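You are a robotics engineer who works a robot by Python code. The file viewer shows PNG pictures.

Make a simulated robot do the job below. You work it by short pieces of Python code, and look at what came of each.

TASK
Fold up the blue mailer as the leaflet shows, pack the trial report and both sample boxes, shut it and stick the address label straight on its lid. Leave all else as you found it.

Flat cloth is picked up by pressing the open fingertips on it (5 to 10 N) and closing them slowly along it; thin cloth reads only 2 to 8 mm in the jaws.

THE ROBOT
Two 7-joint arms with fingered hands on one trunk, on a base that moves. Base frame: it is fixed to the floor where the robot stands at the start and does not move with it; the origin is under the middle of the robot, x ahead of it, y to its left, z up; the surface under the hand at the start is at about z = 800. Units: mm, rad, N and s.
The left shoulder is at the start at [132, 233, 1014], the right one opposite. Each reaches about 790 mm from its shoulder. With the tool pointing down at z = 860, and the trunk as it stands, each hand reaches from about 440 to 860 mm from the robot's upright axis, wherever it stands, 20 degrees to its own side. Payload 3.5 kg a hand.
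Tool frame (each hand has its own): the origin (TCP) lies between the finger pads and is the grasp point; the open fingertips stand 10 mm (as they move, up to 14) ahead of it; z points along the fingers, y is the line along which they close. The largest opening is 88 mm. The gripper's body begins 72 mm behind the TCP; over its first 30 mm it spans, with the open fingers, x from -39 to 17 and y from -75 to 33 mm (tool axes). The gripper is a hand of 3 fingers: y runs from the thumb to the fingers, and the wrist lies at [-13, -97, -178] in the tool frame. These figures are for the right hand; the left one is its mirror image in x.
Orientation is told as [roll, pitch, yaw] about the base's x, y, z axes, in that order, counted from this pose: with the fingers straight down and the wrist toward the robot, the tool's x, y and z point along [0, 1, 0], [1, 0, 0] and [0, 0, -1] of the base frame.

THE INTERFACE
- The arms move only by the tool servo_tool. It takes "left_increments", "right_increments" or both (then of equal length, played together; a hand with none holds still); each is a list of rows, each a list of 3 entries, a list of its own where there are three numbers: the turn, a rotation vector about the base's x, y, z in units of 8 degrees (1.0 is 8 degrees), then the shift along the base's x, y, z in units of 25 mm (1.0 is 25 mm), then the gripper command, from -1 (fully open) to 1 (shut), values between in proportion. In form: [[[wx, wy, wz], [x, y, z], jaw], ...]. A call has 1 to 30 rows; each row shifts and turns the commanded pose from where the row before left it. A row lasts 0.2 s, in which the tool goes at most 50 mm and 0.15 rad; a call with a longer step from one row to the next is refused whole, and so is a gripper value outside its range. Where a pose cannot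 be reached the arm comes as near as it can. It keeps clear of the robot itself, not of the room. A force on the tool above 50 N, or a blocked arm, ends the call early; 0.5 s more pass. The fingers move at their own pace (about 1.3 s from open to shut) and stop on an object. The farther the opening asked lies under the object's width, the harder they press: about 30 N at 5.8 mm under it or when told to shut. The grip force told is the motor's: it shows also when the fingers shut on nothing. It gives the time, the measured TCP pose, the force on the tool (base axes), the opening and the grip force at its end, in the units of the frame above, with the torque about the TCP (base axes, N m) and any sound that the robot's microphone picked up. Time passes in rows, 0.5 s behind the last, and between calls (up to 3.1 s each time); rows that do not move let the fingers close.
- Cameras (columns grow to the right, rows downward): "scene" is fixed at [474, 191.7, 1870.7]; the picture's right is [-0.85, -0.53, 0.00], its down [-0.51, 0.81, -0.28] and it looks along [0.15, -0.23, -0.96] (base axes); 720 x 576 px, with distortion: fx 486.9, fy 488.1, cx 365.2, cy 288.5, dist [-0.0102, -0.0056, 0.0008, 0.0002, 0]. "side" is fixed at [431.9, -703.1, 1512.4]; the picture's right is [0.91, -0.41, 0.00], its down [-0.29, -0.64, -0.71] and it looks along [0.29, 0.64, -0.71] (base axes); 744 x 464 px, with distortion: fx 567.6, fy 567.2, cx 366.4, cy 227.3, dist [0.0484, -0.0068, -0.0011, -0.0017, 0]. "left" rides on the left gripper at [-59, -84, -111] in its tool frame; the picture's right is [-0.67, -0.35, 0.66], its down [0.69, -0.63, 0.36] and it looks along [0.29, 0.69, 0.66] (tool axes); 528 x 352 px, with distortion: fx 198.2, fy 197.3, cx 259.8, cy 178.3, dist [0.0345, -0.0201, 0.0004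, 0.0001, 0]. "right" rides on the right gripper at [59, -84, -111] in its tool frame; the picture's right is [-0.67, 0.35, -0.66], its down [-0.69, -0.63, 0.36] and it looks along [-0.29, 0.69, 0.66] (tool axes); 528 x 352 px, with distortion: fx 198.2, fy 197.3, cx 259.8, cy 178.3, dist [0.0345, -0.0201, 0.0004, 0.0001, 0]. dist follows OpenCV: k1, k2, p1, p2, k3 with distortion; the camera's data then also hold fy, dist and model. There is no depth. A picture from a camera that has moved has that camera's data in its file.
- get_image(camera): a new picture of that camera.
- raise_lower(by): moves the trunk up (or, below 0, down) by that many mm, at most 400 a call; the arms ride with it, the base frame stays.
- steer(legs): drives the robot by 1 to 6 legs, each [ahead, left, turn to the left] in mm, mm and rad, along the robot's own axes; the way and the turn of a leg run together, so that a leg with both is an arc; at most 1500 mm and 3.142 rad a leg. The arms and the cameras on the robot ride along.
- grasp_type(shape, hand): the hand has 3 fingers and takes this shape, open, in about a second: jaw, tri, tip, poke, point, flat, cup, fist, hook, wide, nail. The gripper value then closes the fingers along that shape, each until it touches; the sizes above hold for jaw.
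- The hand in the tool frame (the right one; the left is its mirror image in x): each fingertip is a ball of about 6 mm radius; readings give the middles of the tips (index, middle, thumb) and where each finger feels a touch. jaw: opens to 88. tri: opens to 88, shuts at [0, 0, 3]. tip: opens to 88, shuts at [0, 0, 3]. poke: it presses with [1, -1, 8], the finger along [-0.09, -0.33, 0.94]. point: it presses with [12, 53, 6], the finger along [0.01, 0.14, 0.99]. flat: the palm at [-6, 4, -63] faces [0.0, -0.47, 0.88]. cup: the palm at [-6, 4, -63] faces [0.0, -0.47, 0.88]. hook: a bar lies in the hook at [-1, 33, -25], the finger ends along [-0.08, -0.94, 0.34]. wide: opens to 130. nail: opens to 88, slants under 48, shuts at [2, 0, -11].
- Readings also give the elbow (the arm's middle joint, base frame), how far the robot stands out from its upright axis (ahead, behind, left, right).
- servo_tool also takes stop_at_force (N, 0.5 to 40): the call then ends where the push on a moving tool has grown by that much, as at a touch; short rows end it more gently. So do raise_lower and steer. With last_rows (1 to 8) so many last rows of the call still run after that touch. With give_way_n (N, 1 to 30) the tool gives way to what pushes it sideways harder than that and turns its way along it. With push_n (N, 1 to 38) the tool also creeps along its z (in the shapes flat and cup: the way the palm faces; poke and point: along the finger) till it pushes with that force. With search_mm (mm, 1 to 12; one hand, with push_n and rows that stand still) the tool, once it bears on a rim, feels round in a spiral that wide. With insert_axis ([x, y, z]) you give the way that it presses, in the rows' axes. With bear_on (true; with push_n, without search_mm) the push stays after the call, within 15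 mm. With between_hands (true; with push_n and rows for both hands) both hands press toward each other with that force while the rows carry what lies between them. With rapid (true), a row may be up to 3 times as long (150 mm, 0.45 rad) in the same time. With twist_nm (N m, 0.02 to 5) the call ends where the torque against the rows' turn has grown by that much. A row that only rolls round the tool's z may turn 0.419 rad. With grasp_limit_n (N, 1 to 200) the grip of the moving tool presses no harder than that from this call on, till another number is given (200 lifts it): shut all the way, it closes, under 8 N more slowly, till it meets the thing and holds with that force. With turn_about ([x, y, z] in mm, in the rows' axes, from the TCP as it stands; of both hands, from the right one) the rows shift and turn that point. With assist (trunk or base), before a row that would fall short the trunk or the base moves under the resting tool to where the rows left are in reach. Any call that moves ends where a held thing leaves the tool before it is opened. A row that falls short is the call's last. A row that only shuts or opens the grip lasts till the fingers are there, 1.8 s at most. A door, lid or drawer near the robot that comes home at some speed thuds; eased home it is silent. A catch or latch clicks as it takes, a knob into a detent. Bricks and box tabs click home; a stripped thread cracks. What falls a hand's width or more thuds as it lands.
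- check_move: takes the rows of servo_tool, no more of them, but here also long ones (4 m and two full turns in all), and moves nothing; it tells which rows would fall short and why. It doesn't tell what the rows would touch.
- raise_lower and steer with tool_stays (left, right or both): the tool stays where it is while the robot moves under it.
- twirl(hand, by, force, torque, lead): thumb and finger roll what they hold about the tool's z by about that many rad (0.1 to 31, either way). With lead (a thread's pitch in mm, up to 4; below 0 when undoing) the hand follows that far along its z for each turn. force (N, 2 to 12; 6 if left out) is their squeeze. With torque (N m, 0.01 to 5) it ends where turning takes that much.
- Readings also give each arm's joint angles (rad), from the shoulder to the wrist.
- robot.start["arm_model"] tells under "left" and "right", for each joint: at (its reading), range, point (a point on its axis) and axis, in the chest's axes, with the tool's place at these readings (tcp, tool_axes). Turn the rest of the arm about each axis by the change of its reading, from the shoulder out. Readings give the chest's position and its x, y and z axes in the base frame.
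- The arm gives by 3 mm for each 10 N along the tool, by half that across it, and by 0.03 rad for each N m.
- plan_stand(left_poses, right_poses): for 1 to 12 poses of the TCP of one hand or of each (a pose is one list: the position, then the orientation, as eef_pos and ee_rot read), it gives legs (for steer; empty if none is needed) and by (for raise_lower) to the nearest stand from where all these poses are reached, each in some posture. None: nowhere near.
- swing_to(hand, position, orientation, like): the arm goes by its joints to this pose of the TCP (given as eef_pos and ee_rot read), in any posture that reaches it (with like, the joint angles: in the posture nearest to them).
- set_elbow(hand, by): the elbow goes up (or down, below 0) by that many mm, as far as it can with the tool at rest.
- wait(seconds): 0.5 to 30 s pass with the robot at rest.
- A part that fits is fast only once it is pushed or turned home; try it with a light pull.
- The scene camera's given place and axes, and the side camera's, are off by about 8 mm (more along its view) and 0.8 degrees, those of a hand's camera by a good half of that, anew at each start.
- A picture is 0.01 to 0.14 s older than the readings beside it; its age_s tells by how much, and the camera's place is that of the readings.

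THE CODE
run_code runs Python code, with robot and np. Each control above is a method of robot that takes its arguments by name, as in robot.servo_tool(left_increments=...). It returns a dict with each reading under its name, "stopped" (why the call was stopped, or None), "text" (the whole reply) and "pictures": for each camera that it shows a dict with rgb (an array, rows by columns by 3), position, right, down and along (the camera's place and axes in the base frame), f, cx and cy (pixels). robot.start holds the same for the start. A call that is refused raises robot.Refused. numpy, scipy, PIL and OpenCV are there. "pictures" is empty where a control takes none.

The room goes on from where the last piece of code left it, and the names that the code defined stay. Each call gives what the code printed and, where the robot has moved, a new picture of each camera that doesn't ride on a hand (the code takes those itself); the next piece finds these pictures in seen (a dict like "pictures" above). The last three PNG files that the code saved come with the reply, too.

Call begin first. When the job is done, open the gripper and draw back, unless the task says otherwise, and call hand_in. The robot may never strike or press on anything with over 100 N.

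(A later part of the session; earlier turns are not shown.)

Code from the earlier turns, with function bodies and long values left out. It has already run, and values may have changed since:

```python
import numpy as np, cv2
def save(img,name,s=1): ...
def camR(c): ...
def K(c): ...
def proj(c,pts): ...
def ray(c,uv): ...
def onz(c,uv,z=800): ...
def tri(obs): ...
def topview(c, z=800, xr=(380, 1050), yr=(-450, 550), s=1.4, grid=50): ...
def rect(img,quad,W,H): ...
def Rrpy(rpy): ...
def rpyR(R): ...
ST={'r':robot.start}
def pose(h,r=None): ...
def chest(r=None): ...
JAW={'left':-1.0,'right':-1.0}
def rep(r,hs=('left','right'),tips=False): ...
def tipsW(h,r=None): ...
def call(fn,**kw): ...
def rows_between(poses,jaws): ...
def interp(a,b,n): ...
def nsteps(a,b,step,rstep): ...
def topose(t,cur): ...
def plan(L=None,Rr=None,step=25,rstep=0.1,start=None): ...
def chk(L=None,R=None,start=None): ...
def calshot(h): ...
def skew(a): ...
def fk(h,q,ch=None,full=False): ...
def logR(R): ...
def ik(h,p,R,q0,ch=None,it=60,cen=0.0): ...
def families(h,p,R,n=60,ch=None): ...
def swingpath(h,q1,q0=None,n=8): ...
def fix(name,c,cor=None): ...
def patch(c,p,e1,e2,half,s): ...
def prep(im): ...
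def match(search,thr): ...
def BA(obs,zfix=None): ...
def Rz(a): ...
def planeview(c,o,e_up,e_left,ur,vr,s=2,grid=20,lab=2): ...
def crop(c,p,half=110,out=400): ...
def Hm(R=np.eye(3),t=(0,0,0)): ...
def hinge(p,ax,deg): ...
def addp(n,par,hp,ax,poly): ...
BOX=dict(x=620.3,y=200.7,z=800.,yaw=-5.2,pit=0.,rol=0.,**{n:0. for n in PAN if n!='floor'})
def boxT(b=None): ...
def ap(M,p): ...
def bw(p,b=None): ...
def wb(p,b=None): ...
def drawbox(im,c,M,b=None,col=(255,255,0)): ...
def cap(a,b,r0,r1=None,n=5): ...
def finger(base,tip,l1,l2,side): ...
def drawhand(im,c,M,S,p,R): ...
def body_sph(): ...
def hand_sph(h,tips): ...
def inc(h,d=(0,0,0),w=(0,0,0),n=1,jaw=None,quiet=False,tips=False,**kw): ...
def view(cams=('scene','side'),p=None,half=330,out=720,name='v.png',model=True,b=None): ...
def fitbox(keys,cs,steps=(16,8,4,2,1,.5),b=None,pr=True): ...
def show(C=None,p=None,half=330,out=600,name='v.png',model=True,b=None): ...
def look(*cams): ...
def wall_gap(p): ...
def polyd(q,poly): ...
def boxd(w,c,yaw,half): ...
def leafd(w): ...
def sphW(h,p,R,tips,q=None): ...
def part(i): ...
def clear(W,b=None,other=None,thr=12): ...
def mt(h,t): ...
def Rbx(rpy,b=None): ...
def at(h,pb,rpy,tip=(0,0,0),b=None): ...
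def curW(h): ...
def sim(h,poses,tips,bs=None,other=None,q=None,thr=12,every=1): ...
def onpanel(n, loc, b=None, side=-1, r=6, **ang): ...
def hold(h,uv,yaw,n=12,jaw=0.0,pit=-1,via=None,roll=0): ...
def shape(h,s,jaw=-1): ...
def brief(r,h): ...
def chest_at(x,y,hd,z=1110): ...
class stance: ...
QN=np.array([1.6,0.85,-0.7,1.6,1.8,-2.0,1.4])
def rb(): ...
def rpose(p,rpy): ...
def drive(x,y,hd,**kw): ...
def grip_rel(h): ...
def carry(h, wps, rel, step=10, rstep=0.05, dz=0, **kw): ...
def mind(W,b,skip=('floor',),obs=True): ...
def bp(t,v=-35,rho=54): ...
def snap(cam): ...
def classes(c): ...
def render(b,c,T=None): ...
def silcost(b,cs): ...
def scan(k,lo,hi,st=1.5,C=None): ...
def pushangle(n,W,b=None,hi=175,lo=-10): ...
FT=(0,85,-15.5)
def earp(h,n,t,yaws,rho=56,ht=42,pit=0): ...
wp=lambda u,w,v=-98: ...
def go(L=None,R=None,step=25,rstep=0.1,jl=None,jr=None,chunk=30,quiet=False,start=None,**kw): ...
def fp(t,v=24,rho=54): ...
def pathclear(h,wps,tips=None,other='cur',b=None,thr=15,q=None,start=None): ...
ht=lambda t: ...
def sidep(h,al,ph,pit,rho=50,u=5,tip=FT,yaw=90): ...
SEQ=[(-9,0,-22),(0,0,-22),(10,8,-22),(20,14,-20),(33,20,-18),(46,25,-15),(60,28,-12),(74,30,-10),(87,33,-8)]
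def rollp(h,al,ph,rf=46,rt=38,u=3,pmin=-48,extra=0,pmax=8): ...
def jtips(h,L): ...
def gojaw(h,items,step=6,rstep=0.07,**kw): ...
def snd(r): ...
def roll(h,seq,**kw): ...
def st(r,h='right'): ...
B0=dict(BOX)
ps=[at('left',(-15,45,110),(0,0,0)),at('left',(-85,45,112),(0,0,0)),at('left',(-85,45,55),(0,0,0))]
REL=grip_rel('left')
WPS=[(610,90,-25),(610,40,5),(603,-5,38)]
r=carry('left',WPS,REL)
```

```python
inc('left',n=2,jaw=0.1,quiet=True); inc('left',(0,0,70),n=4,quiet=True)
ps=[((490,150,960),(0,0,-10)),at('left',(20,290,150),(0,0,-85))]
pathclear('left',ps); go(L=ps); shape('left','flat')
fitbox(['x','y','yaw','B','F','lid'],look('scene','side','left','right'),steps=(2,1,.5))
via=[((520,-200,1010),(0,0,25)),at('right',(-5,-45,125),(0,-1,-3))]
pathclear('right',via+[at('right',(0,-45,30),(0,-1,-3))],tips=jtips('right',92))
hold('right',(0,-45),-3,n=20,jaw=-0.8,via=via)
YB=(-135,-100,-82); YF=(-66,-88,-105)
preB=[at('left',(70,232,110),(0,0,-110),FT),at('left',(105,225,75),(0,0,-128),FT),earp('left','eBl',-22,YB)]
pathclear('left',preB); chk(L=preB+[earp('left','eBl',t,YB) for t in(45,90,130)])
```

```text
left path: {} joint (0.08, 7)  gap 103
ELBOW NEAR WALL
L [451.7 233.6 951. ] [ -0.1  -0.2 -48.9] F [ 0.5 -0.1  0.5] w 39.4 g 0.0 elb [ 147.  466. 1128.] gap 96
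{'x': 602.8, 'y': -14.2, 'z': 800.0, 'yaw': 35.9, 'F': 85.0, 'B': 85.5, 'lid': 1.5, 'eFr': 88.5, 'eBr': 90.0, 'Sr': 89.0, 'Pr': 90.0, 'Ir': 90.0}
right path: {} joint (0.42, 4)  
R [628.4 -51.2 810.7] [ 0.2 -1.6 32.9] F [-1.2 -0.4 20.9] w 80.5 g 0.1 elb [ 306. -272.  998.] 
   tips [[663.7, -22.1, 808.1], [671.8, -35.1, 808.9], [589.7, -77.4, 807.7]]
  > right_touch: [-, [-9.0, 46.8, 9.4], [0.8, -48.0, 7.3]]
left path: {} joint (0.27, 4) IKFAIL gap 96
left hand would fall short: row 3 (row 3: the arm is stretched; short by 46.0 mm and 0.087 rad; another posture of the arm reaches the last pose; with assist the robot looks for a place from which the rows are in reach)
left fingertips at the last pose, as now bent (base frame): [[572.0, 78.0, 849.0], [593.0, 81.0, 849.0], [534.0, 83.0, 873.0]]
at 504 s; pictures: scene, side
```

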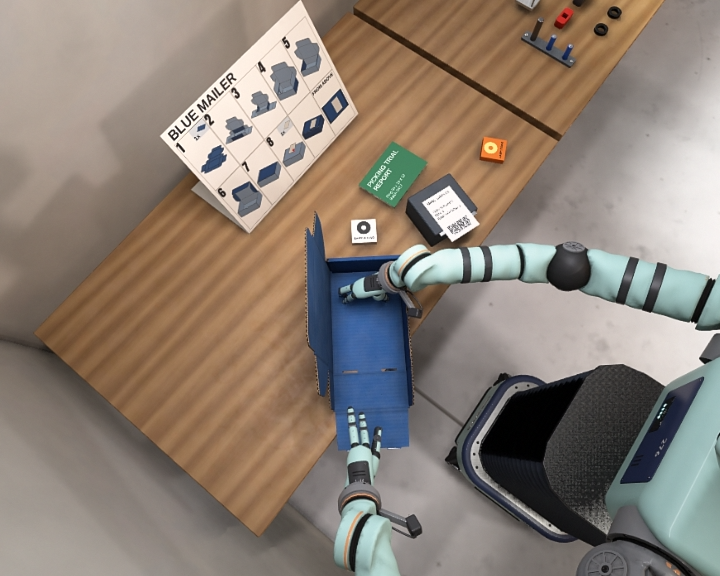

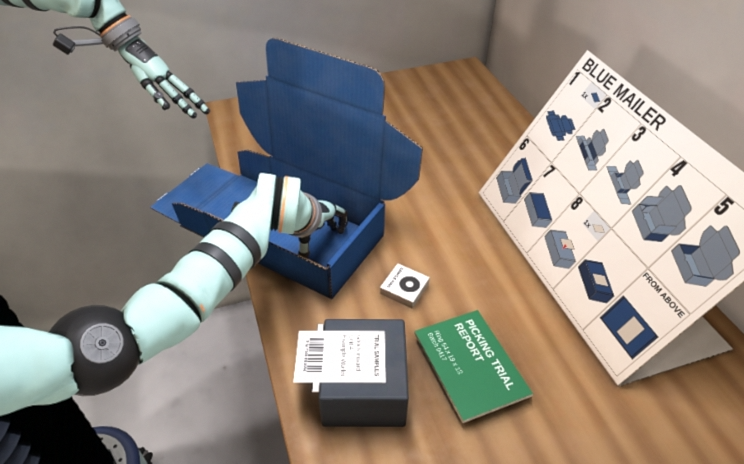

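```python
inc('right',(0,0,20),n=2,quiet=True)
r=call('set_elbow',hand='left',by=-110); rep(r,('left',))
drive(-15,-110,0,tool_stays='both')
hold('right',(0,-45),-3,n=20,jaw=-0.8)
YB=(-112,-98,-82)
preB=[at('left',(70,232,110),(0,0,-100),FT),at('left',(108,225,75),(0,0,-108),FT),earp('left','eBl',-24,YB)]
pathclear('left',preB); chk(L=preB+[earp('left','eBl',t,YB) for t in(45,90,130)])
print([pushangle('eBl',sphW('left',*earp('left','eBl',t,YB),'flat')) for t in(0,45,90,130)])
```

```text
L [450.1 234.8 950.1] [ -0.1   0.  -48.7] F [-0.1  0.4  0. ] w 0.1 g 0.0 elb [ 162.  445. 1020.] gap 116
[-13.5, -108.6, -0.001] [701.0, 257.0, 595.0, 301.0]
L [449.9 234.9 950.9] [  0.1   0.1 -48.7] F [ 0.1 -0.4 -0.2] w 0.1 g 0.1 elb [ 144.  411. 1026.] gap 151
R [626.1 -52.6 820.2] [-0.1 -0.9 33. ] F [-0.1 -0.2  0.5] w 78.8 g 0.0 elb [ 346. -321.  981.] 
R [630.4 -49.6 810.5] [-0.1 -1.3 33. ] F [-0.2 -1.3 22.1] w 77.8 g 0.0 elb [ 344. -312.  978.] 
   tips [[667.0, -20.0, 808.1], [674.7, -33.4, 808.0], [590.7, -76.6, 807.6]]
  > right_touch: [-, [-7.8, 46.5, 9.2], [0.6, -52.1, 6.5]]
left path: {'eBl': (14, 'idx', '14/16')} joint (0.58, 4)  gap 150
every row is in reach
left fingertips at the last pose, as now bent (base frame): [[571.0, 78.0, 848.0], [592.0, 81.0, 848.0], [533.0, 83.0, 871.0]]
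[np.float64(8.0), np.float64(47.0), np.float64(94.0), np.float64(138.0)]
at 515 s; pictures: scene, side
```

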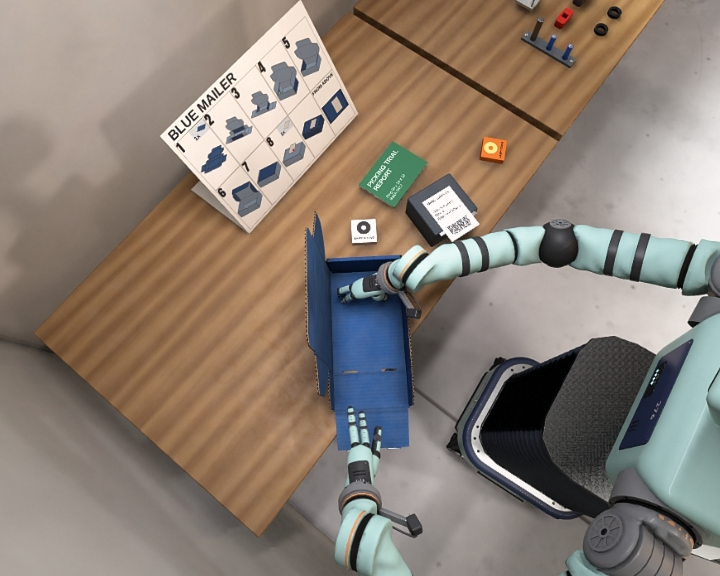

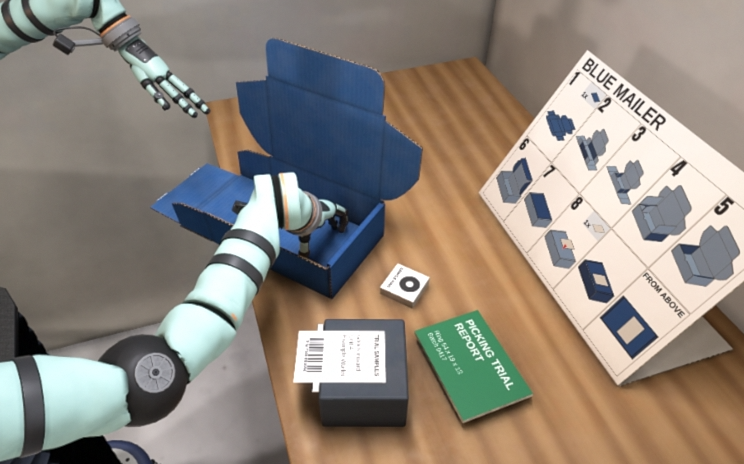

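```python
r=go(L=preB,step=20)
for ts in [(0,15,30,45),(60,75,90),(103,116,128)]:
    if r['bad']: break
    r=go(L=[earp('left','eBl',t,YB,ht=ht(t)) for t in ts],step=8,quiet=True); print(ts,brief(r,'left'))
look('scene','side','right'); scan('eBl',100,150,1.5)
r=go(L=[earp('left','eBl',t,YB,ht=28) for t in (110,95,80,65)],step=10,quiet=True)
look('scene','side','left','right'); scan('eBl',60,115,1.5); fitbox(['x','y','yaw','B','eBl'],ST['C'],steps=(1,.5)); show(out=450,half=260)
preF=[at('left',(0,190,60),(0,0,-100),FT),at('left',(-45,215,60),(0,0,-82),FT),at('left',(-112,215,50),(0,0,-68),FT),earp('left','eFl',-22,YF)]
pathclear('left',preF); chk(L=preF+[earp('left','eFl',t,YF) for t in(45,90,130)])
```

```text
L [579.2 268.2 824.6] [  0.1  -0.1 -76.2] F [ 1.3 -0.1 -0.2] w 0.1 g 0.0 elb [285. 307. 994.] gap 248
  > right_touch: [-, [-8.6, 46.8, 9.2], [1.3, -46.8, 7.7]]
(0, 15, 30, 45) F [0.4 1.2 0.4]  [[-14.6, 88.0, -23.0], -, -]
(60, 75, 90) F [ 0.2  1.2 -0.9]  [-, [12.7, 95.0, -15.6], -]
(103, 116, 128) F [-1.1  1.5  0.3]  [-, [11.9, 96.1, -15.6], -]
eBl 136.0 depth 589; eBl 90.0 depth 703; {'x': 603.3, 'y': -13.7, 'z': 800.0, 'yaw': 35.8, 'F': 85.0, 'B': 85.5, 'lid': 1.5, 'eBl': 90.5, 'eFr': 88.5, 'eBr': 90.0, 'Sr': 89.0, 'Pr': 90.0, 'Ir': 90.0}
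left path: {'eFl': (10, 'mid', '19/21')} joint (0.0, 4) IKFAIL gap 158
left hand would fall short: row 3, 4 (row 3: joint 4 at its end (1 is at the shoulder); short by 13.0 mm and 0.035 rad; another posture of the arm reaches the last pose; with assist the robot looks for a place from which the rows are in reach)
left fingertips at the last pose, as now bent (base frame): [[512.0, 36.0, 851.0], [533.0, 36.0, 847.0], [477.0, 57.0, 871.0]]
at 529 s; pictures: scene, side, v.png
```

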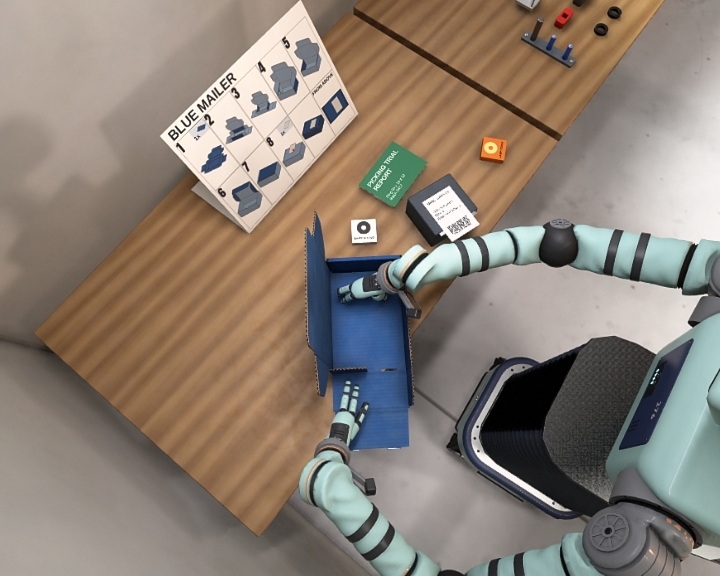

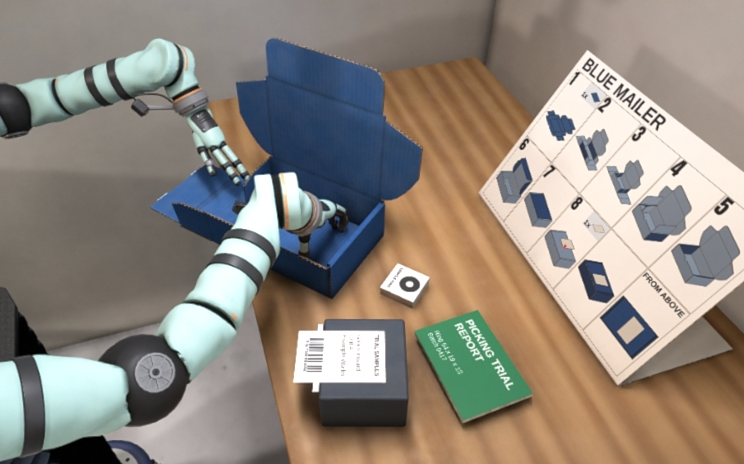

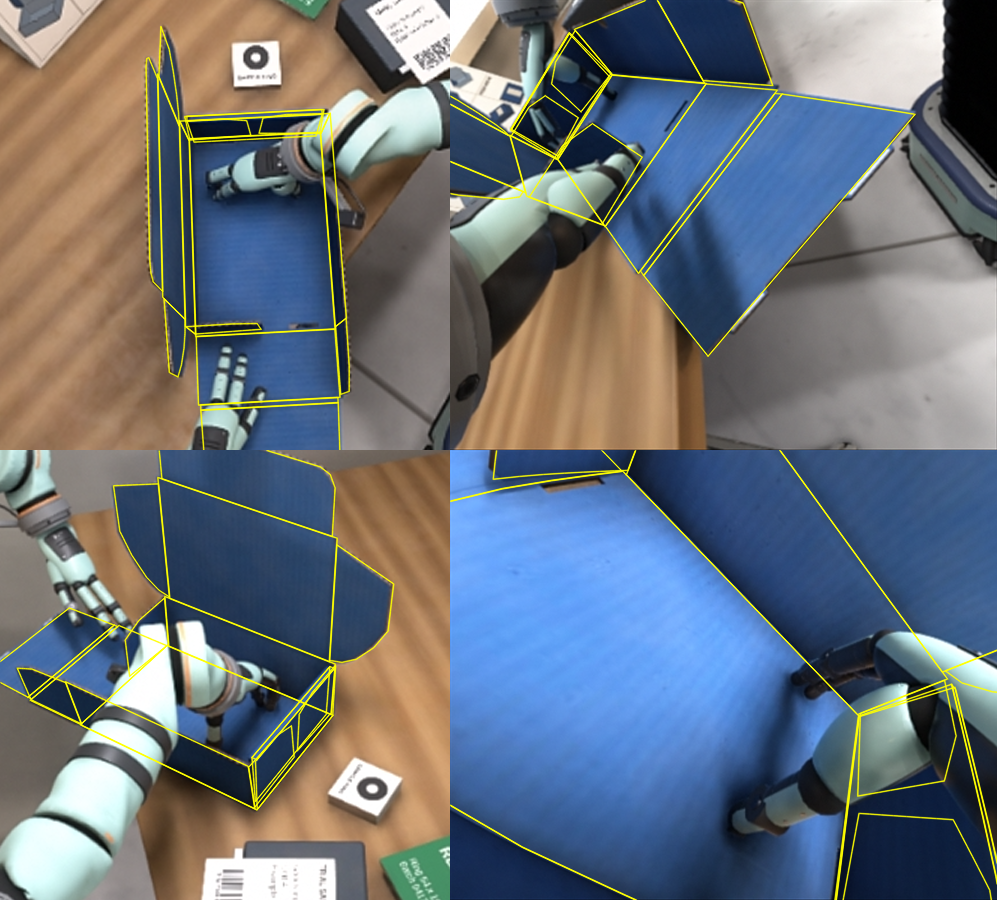

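```python
inc('right',(0,0,20),n=2,quiet=True)
go(L=at('left',(-10,190,60),(0,0,-95),FT),quiet=True)
r=call('steer',legs=[[0,0,0.2],[-25,0,0]],tool_stays='both'); rep(r); print(r['robot x, y, heading'])
hold('right',(0,-45),-3,n=20,jaw=-0.8)
YF=(-70,-88,-105)
preF=[at('left',(-45,212,60),(0,0,-84),FT),at('left',(-112,213,50),(0,0,-72),FT),earp('left','eFl',-22,YF)]
pathclear('left',preF); c=chk(L=preF+[earp('left','eFl',t,YF) for t in(45,90,130)])
```

```text
L [440.7 207.7 845.6] [  0.   -0.2 -59.3] F [0.7 0.  0.3] w 80.7 g 0.1 elb [126. 357. 946.] gap 206
R [631.6 -49.8 822.3] [-0.1 -0.9 32.7] F [0.8 0.2 0. ] w 79.2 g 0.0 elb [ 361. -328.  969.] 
[-32.9, -119.7, 0.19]
R [629.4 -50.2 810.1] [-0.2 -1.2 32.7] F [-0.2 -0.8 19.4] w 78.6 g 0.1 elb [ 359. -328.  961.] 
   tips [[666.1, -20.8, 807.7], [673.7, -33.0, 809.1], [589.6, -75.7, 806.7]]
  > right_touch: [-, [-7.5, 46.6, 8.7], [1.2, -49.1, 6.7]]
left path: {'eFl': (10, 'mid', '8/14')} joint (0.17, 4)  gap 187
every row is in reach
left fingertips at the last pose, as now bent (base frame): [[512.0, 36.0, 852.0], [533.0, 36.0, 848.0], [477.0, 57.0, 872.0]]
at 540 s; pictures: scene, side
```

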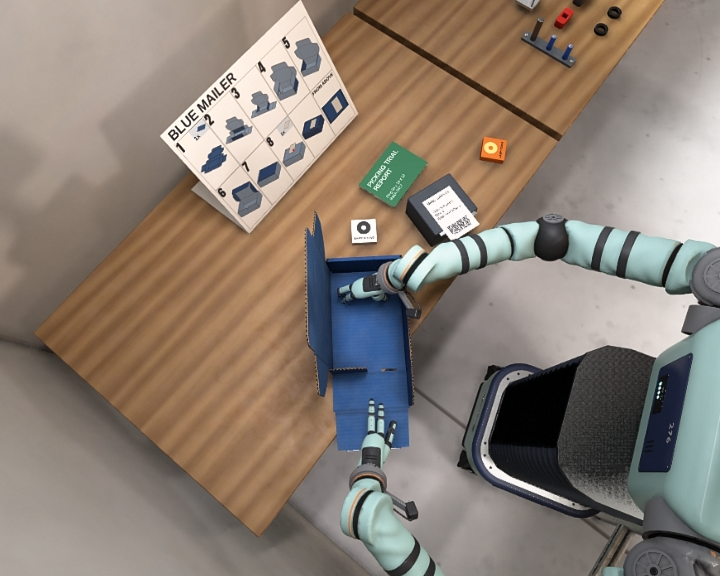

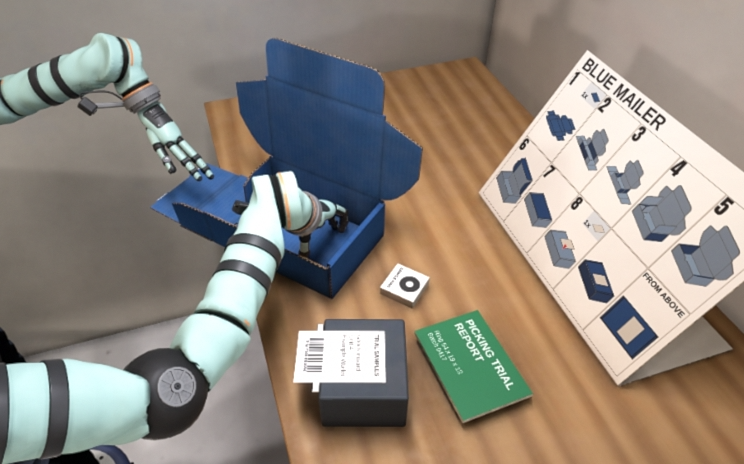

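```python
r=go(L=preF,step=20)
for ts in [(0,15,30,45),(60,75,90),(105,120,134)]:
    if r['bad']: break
    r=go(L=[earp('left','eFl',t,YF,ht=ht(t)) for t in ts],step=8,quiet=True); print(ts,brief(r,'left'))
look('scene','side','right'); scan('eFl',100,150,1.5)
r=go(L=[earp('left','eFl',t,YF,ht=26) for t in (115,98,80,60)],step=10,quiet=True)
r=go(L=at('left',(-10,205,70),(0,0,-92),FT),quiet=True)
look('scene','side','left','right'); scan('eFl',60,115,1.5); fitbox(['x','y','yaw','B','F','eBl','eFl'],ST['C'],steps=(1,.5)); show(out=450,half=260)
preS=[at('left',(-10,285,50),(0,-10,-88),FT),at('left',(-12,300,10),(0,-20,-86),FT),at('left',(-12,298,-30),(0,-22,-86),FT),sidep('left',*SEQ[0],u=-12,yaw=86)]
full=preS+[sidep('left',*s,u=np.interp(s[0],[10,60],[-12,3]),yaw=86) for s in SEQ[1:]]
pathclear('left',full,b=dict(BOX,Sl=90,Pl=90,Il=90)); c=chk(L=full)
```

```text
L [345.6 104.6 824. ] [ -0.1  -0.1 -34. ] F [-0.6  0.5  0.3] w 80.7 g 0.0 elb [ 74. 344. 901.] gap 221
  > right_touch: [-, [-7.9, 47.9, 10.1], [2.3, -52.2, 7.0]]
(0, 15, 30, 45) F [-1.5  0.8  0.3]  [-, [13.4, 94.9, -16.3], -]
(60, 75, 90) F [1.3 0.4 0.5]  [-, [6.3, 99.1, -21.5], -]
(105, 120, 134) F [0.7 1.  0. ]  [[-12.9, 86.7, -19.2], -, -]
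eFl 136.0 depth 449; eFl 88.5 depth 462; {'x': 603.3, 'y': -13.7, 'z': 800.0, 'yaw': 35.8, 'F': 85.5, 'B': 85.5, 'lid': 1.5, 'eFl': 89.5, 'eBl': 90.0, 'eFr': 88.5, 'eBr': 90.0, 'Sr': 89.0, 'Pr': 90.0, 'Ir': 90.0}
left path: {} joint (0.73, 4)  gap 186
every row is in reach
left fingertips at the last pose, as now bent (base frame): [[535.0, 68.0, 936.0], [554.0, 75.0, 929.0], [493.0, 80.0, 949.0]]
at 555 s; pictures: scene, side, v.png
```

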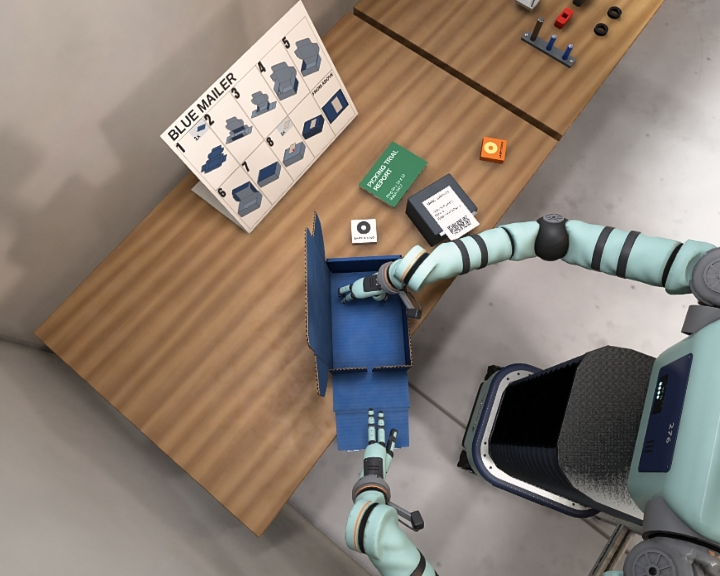

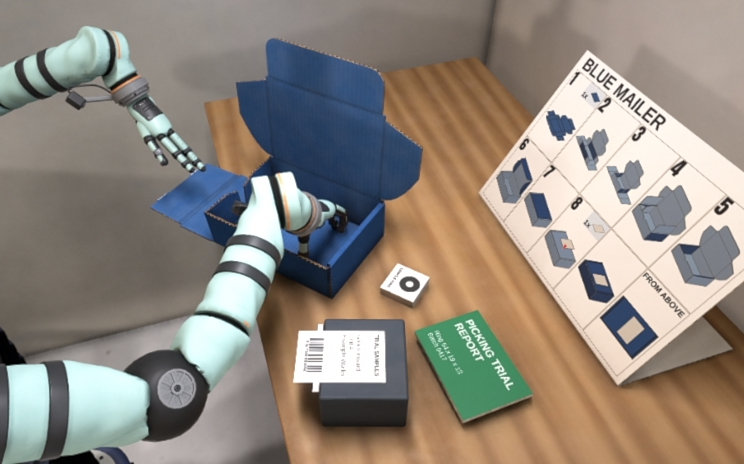

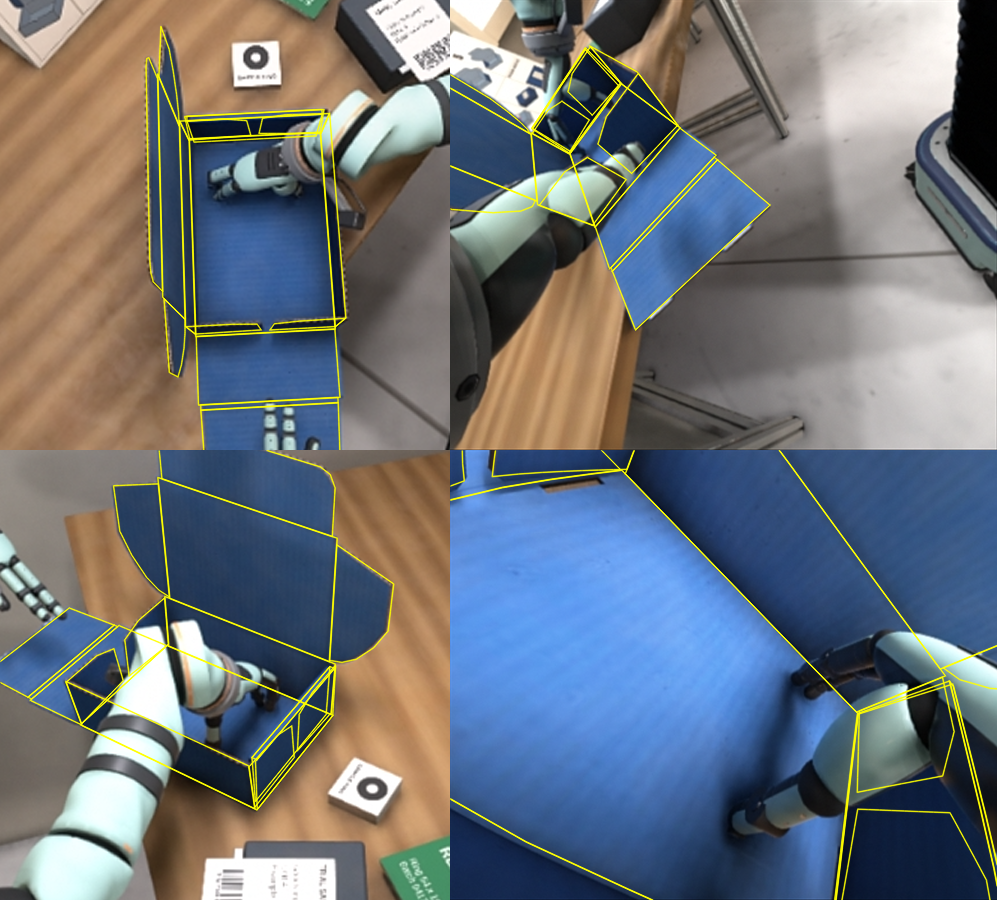

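```python
r=go(L=preS,step=18)
sp=lambda s: sidep('left',*s,u=np.interp(s[0],[10,60],[-12,3]),yaw=np.interp(s[0],[10,60],[86,90]))
for ss in [SEQ[1:4],SEQ[4:7],SEQ[7:],[(90,45,-6),(91,58,-4)],[(91,72,-2),(91,86,0)],[(90,98,2),(90,110,4)]]:
    if r['bad'] or np.linalg.norm(r['left_force'])>8: break
    r=go(L=[sp(s) for s in ss],step=9,quiet=True); print(ss[-1],brief(r,'left'))
BOX.update(Sl=89,Pl=56,Il=56)
look('scene','side','left','right'); show(out=450,half=170,p=bw([0,80,60]))
```

```text
L [399.9 235.9 725.9] [ -0.2 -21.8 -50. ] F [-0.1 -0.8 -1. ] w 0.0 g 0.1 elb [ 30. 308. 857.] gap 259
  > right_touch: [-, [-8.4, 47.5, 9.8], [2.4, -51.5, 7.2]]
(20, 14, -20) F [ 0.8 -0.3 -1.1]  [[-7.1, 83.5, -25.2], [9.2, 90.9, -15.7], -]
(60, 28, -12) F [-0.6  0.3 -0.1]  [-, [5.2, 95.1, -16.2], -]
(87, 33, -8) F [ 0.5  1.6 -0.1]  [-, [7.8, 96.4, -16.0], -]
(91, 58, -4) F [0.7 1.8 0.8]  [-, [7.9, 92.2, -14.3], -]
(91, 86, 0) F [-2.  -0.5  2.1]  [-, [9.2, 92.3, -14.4], -]
(90, 110, 4) F [-2.  -0.   0.7]  [-, [8.6, 87.8, -10.7], -]
at 570 s; pictures: scene, side, v.png
```

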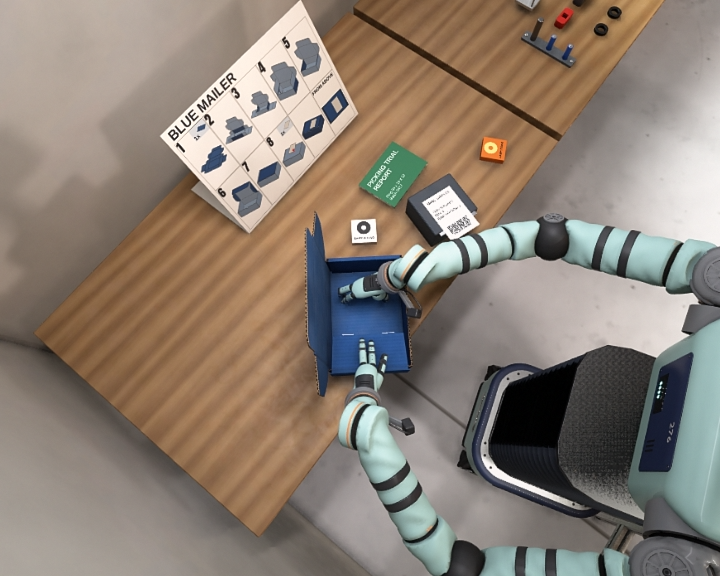

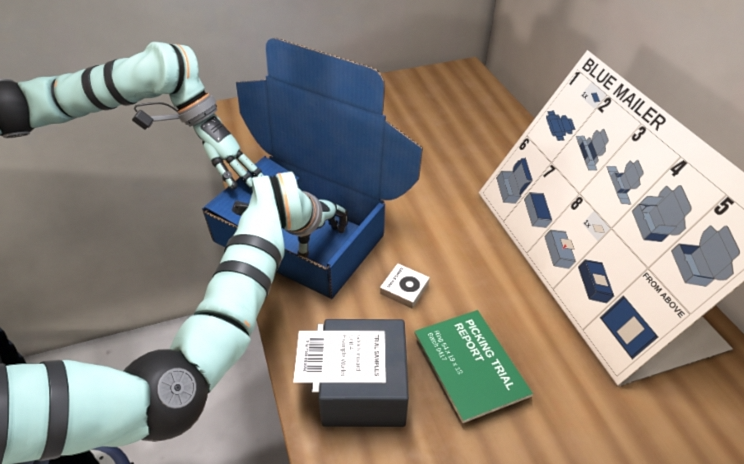

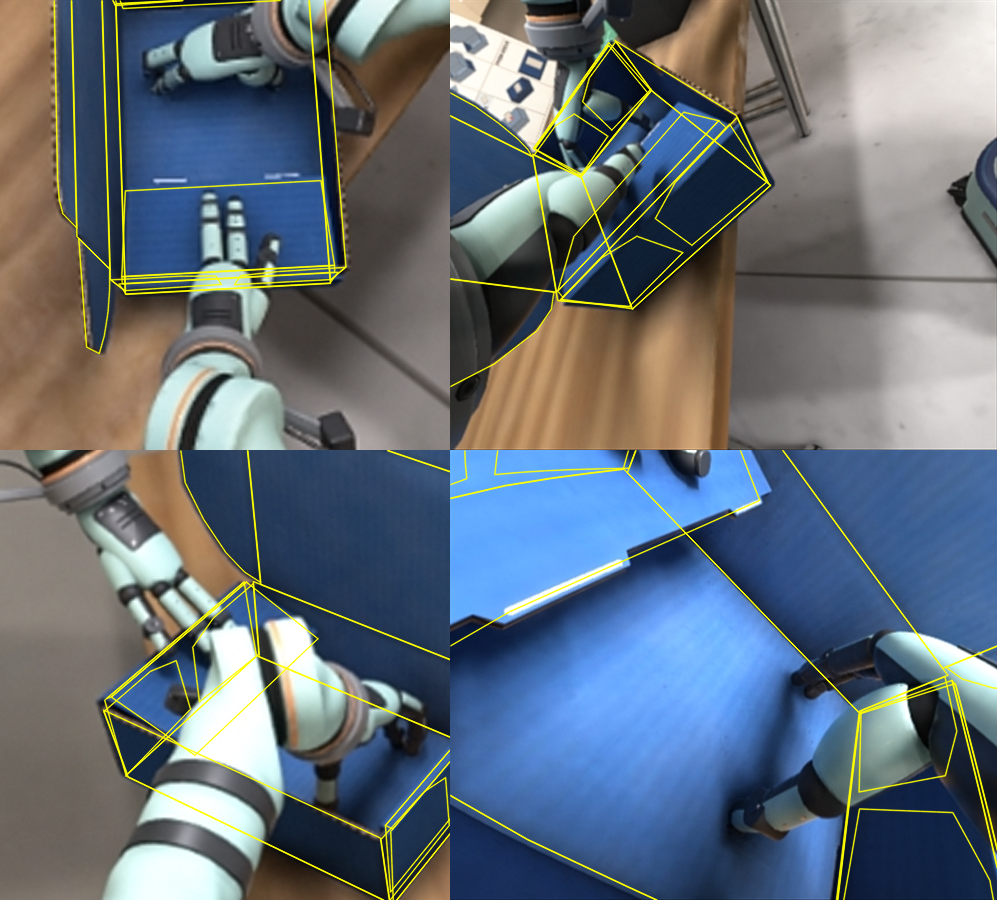

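```python
r=go(L=[sp(s) for s in [(88,122,12),(86,134,20)]],step=6,quiet=True); print(brief(r,'left'))
r=go(L=[sp(s) for s in [(86,115,10),(84,95,4),(75,75,0),(62,60,-5),(50,45,-8)]]+[at('left',(5,215,135),(0,-20,-90),FT)],step=10,quiet=True)
BOX.update(Sl=66,Pl=36,Il=36)
look('scene','side','left'); fitbox(['Sl',('Pl','Il'),('Sl','-Pl','-Il')],ST['C'],steps=(4,2,1))
shape('left','jaw')
p0=rollp('left',48,58)[0]; o=pathclear('left',[p0]); r=go(L=p0,step=15)
for seq in [[(66,72),(80,78)],[(89,85),(90,100)],[(90,115),(90,130)],[(90,145)],[(90,160)],[(90,168)]]:
    if r['bad'] or np.linalg.norm(r['left_force'])>12: break
    r=roll('left',seq)
BOX.update(Sl=90,Pl=83,Il=83)
look('scene','side','left','right'); show(out=450,half=170,p=bw([0,80,60]),model=False)
```

```text
F [ 0.6 -4.9  1.7]  [[-8.8, 79.3, -15.1], [9.9, 89.8, -14.1], -]
{'x': 603.3, 'y': -13.7, 'z': 800.0, 'yaw': 35.8, 'F': 85.5, 'B': 85.5, 'lid': 1.5, 'eFl': 89.5, 'eBl': 90.0, 'Sl': 66.0, 'Pl': 39.0, 'Il': 39.0, 'eFr': 88.5, 'eBr': 90.0, 'Sr': 89.0, 'Pr': 90.0, 'Ir': 90.0}
left path: {} joint (0.75, 5)  gap 195
L [484.9 150.  876. ] [  0.2 -48.1 -54.4] F [-0.5 -0.6  0.6] w 86.7 g 0.0 elb [103. 276. 860.] gap 288
  > right_touch: [-, [-7.5, 47.0, 9.6], [3.3, -50.8, 6.8]]
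(80, 78) F [0.2 0.7 0.5]  [-, [8.1, 48.0, 7.8], -] w 87.5 g 0.1 tips [[-4.0, 90.0, 108.0], [11.0, 89.0, 107.0], [1.0, 157.0, 33.0]]
(90, 100) F [0.  1.7 1.6]  [[-4.9, 35.9, 8.3], -, [0.0, -32.9, 7.1]] w 74.0 g 4.4 tips [[-4.0, 66.0, 83.0], [11.0, 64.0, 84.0], [2.0, 128.0, 40.0]]
L [544.6  68.  857.6] [ -0.1 -27.6 -54.3] F [ 0.4 -0.3  0.4] w 71.5 g 4.5 elb [181. 252. 901.] gap 308
STOPPED: stopped in row 4 (left hand): the held thing left the tool; the commanded pose is now the measured one
  > left_touch: [[-5.3, 34.6, 7.9], -, -]
  > right_touch: [-, [-7.2, 46.8, 9.7], [2.7, -50.9, 7.5]]
(90, 130) F [ 0.1 -0.5  0.4]  [[-5.3, 34.6, 7.9], -, -] w 71.5 g 4.5 tips [[-5.0, 65.0, 72.0], [9.0, 63.0, 72.0], [0.0, 129.0, 37.0]]
at 585 s; pictures: scene, side, v.png
```

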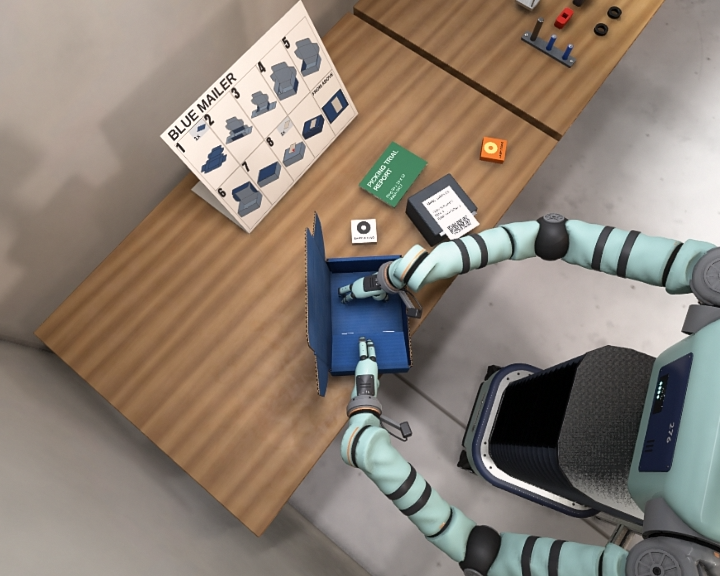

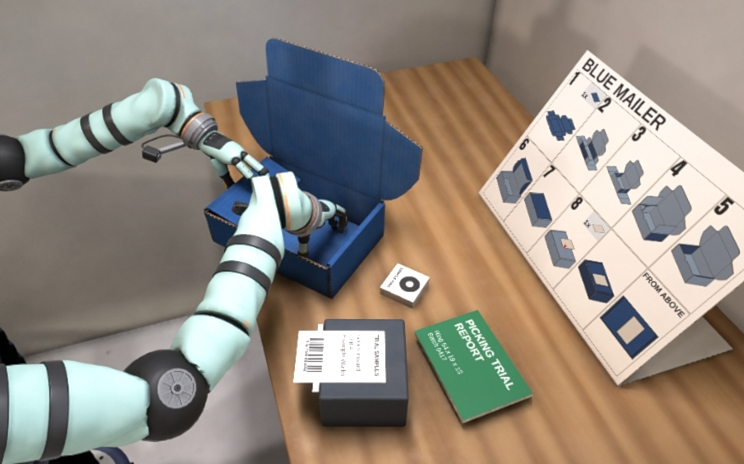

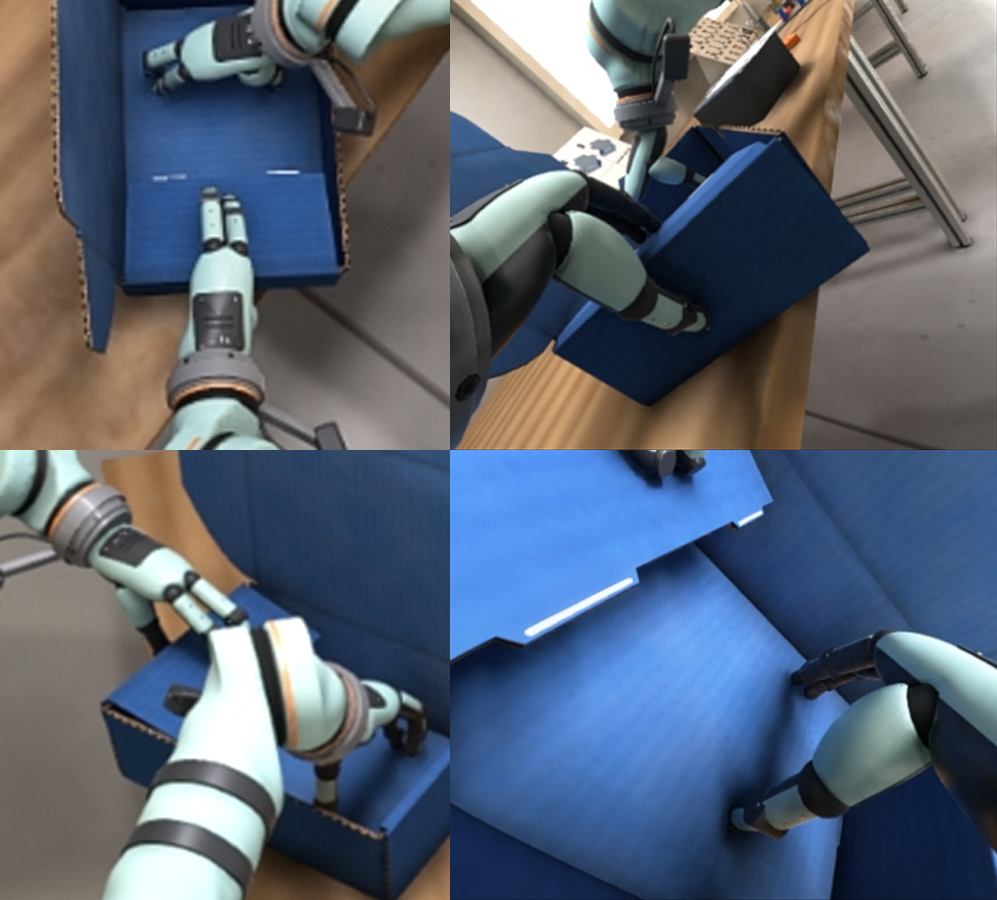

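```python
for seq in [[(90,122),(90,132)],[(90,145)],[(90,160)],[(90,168)]]:
    r=roll('left',seq)
    if r['bad'] and 'left the tool' in str(r['stopped']): r=roll('left',seq[-1:])
    if r['bad'] or np.linalg.norm(r['left_force'])>12: break
look('scene','side','left','right'); show(out=450,half=170,p=bw([0,80,60]),model=False)
```

```text
L [544.9  69.2 858.4] [  0.1 -26.4 -54.2] F [-0.2  0.7  1.1] w 71.0 g 5.0 elb [182. 254. 902.] gap 306
STOPPED: stopped in row 2 (left hand): the held thing left the tool; the commanded pose is now the measured one
  > left_touch: [[-5.3, 34.7, 8.0], -, -]
  > right_touch: [-, [-7.9, 47.1, 10.3], [3.3, -51.2, 6.8]]
(90, 132) F [0.2 0.7 1.1]  [[-5.3, 34.7, 8.0], -, -] w 71.0 g 5.0 tips [[-4.0, 66.0, 72.0], [10.0, 64.0, 72.0], [1.0, 130.0, 39.0]]
L [545.9  70.2 854. ] [ -0.2 -22.4 -54.2] F [ 0.1 -0.3  1.3] w 69.8 g 4.9 elb [189. 262. 913.] gap 298
STOPPED: stopped in row 3 (left hand): the held thing left the tool; the commanded pose is now the measured one
  > left_touch: [[-4.9, 33.9, 8.1], -, -]
  > right_touch: [-, [-7.7, 47.4, 9.9], [3.5, -51.1, 7.8]]
(90, 132) F [-0.1 -0.3  1.3]  [[-4.9, 33.9, 8.1], -, -] w 69.8 g 4.9 tips [[-2.0, 66.0, 64.0], [12.0, 63.0, 65.0], [2.0, 132.0, 37.0]]
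at 588 s; pictures: scene, side, v.png
```

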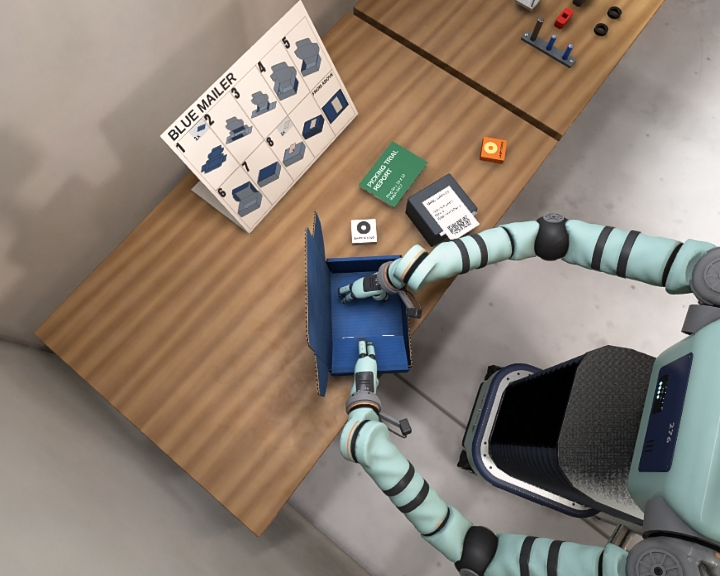

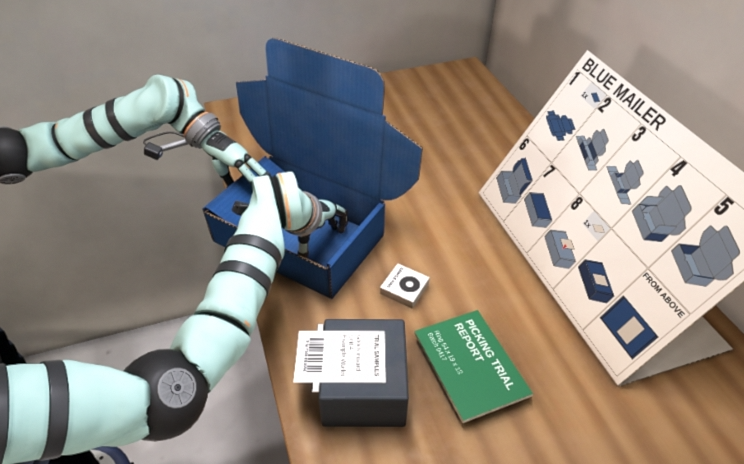

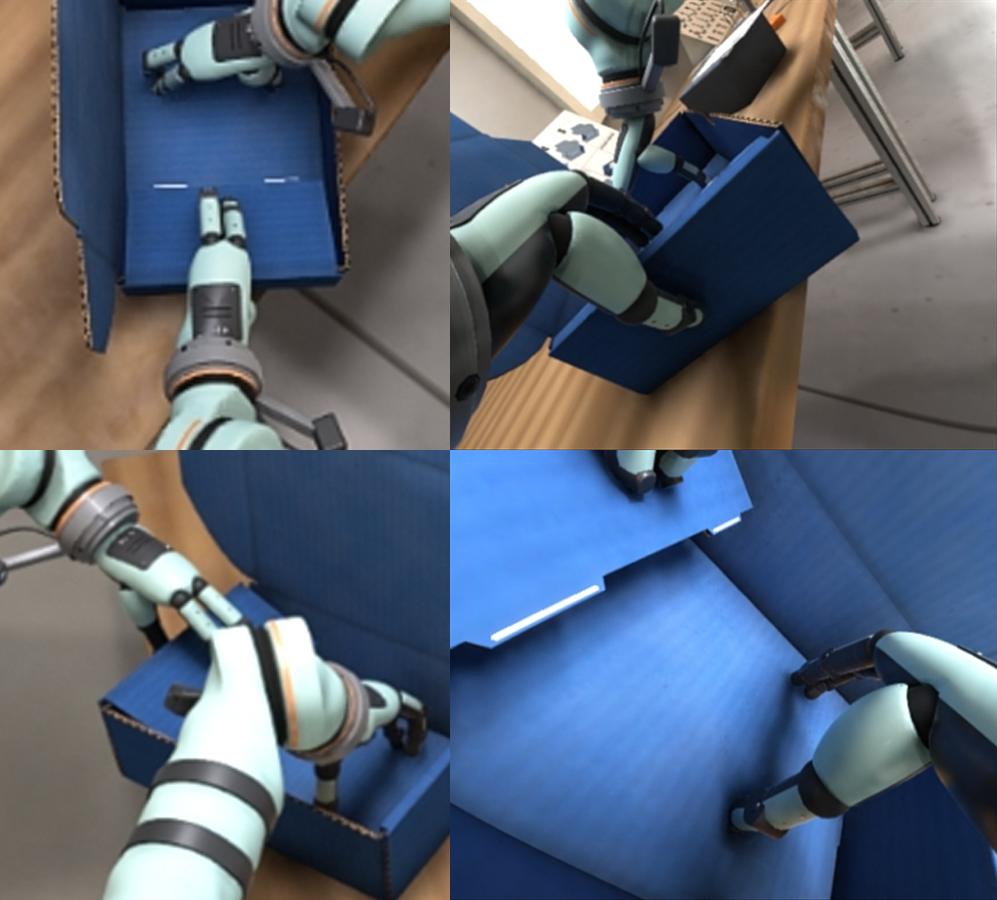

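```python
def roll2(h,al,ph,inw=2):
    s=1 if h=='right' else -1
    for k in range(5):
        ps,jaw,pit,L=rollp(h,al,ph,rf=np.interp(ph,[110,170],[48,45]))
        w=ST['r'][h+'_grip_width']+10-L   # fingers lag behind the asked opening: keep the thumb on the wall
        p=ps[0]+ps[1][:,1]*max(0,w)*0.25+Rz(BOX['yaw'])@[0,s*inw,0]
        rows=rows_between([pose(h)]+interp(pose(h),(p,ps[1]),nsteps(pose(h),(p,ps[1]),6,0.07)+1),[jaw]*40); JAW[h]=jaw
        r=call('servo_tool',**{h+'_increments':rows},grasp_limit_n=20)
        if 'left the tool' not in str(r['stopped']): break
    r['bad']=bool(r['stopped']); print(ph,k,end=' '); st(r,h); return r
for ph in (128,138,148,158,166):
    r=roll2('left',90,ph)
    if r['bad'] or np.linalg.norm(r['left_force'])>12: print(r['stopped']); break
look('scene','side','left','right'); show(out=450,half=170,p=bw([0,80,60]),model=False)
```

```text
128 0 F [0.6 5.6 0.9]  [[-5.2, 28.4, 7.3], -, [0.9, -28.4, 4.9]] w 56.1 g 5.3 [[-4.0, 66.0, 59.0], [10.0, 65.0, 61.0], [2.0, 128.0, 40.0]]
138 0 F [1.9 4.9 2. ]  [[-4.8, 27.6, 7.7], -, [-1.0, -26.7, 4.5]] w 50.5 g 8.7 [[-3.0, 65.0, 52.0], [11.0, 66.0, 54.0], [2.0, 126.0, 39.0]]
148 0 F [ 0.8 11.6  0.3]  [[-4.5, 15.0, 4.4], [9.0, 15.1, 4.6], [-0.5, -20.5, 3.2]] w 32.0 g 8.9 [[-2.0, 83.0, 44.0], [11.0, 83.0, 46.0], [3.0, 127.0, 41.0]]
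158 0 F [0.8 7.2 0.8]  [[-4.6, 10.7, 3.6], [9.1, 11.4, 3.6], [-0.6, -14.0, 1.6]] w 23.6 g 5.6 [[-4.0, 89.0, 41.0], [10.0, 89.0, 41.0], [1.0, 123.0, 40.0]]
166 0 F [0.9 0.6 1.8]  [[-4.5, 12.3, 4.0], [11.4, 11.4, 5.3], [0.4, -11.0, 2.0]] w 19.9 g 9.6 [[-5.0, 93.0, 38.0], [9.0, 93.0, 39.0], [1.0, 122.0, 41.0]]
at 594 s; pictures: scene, side, v.png
```

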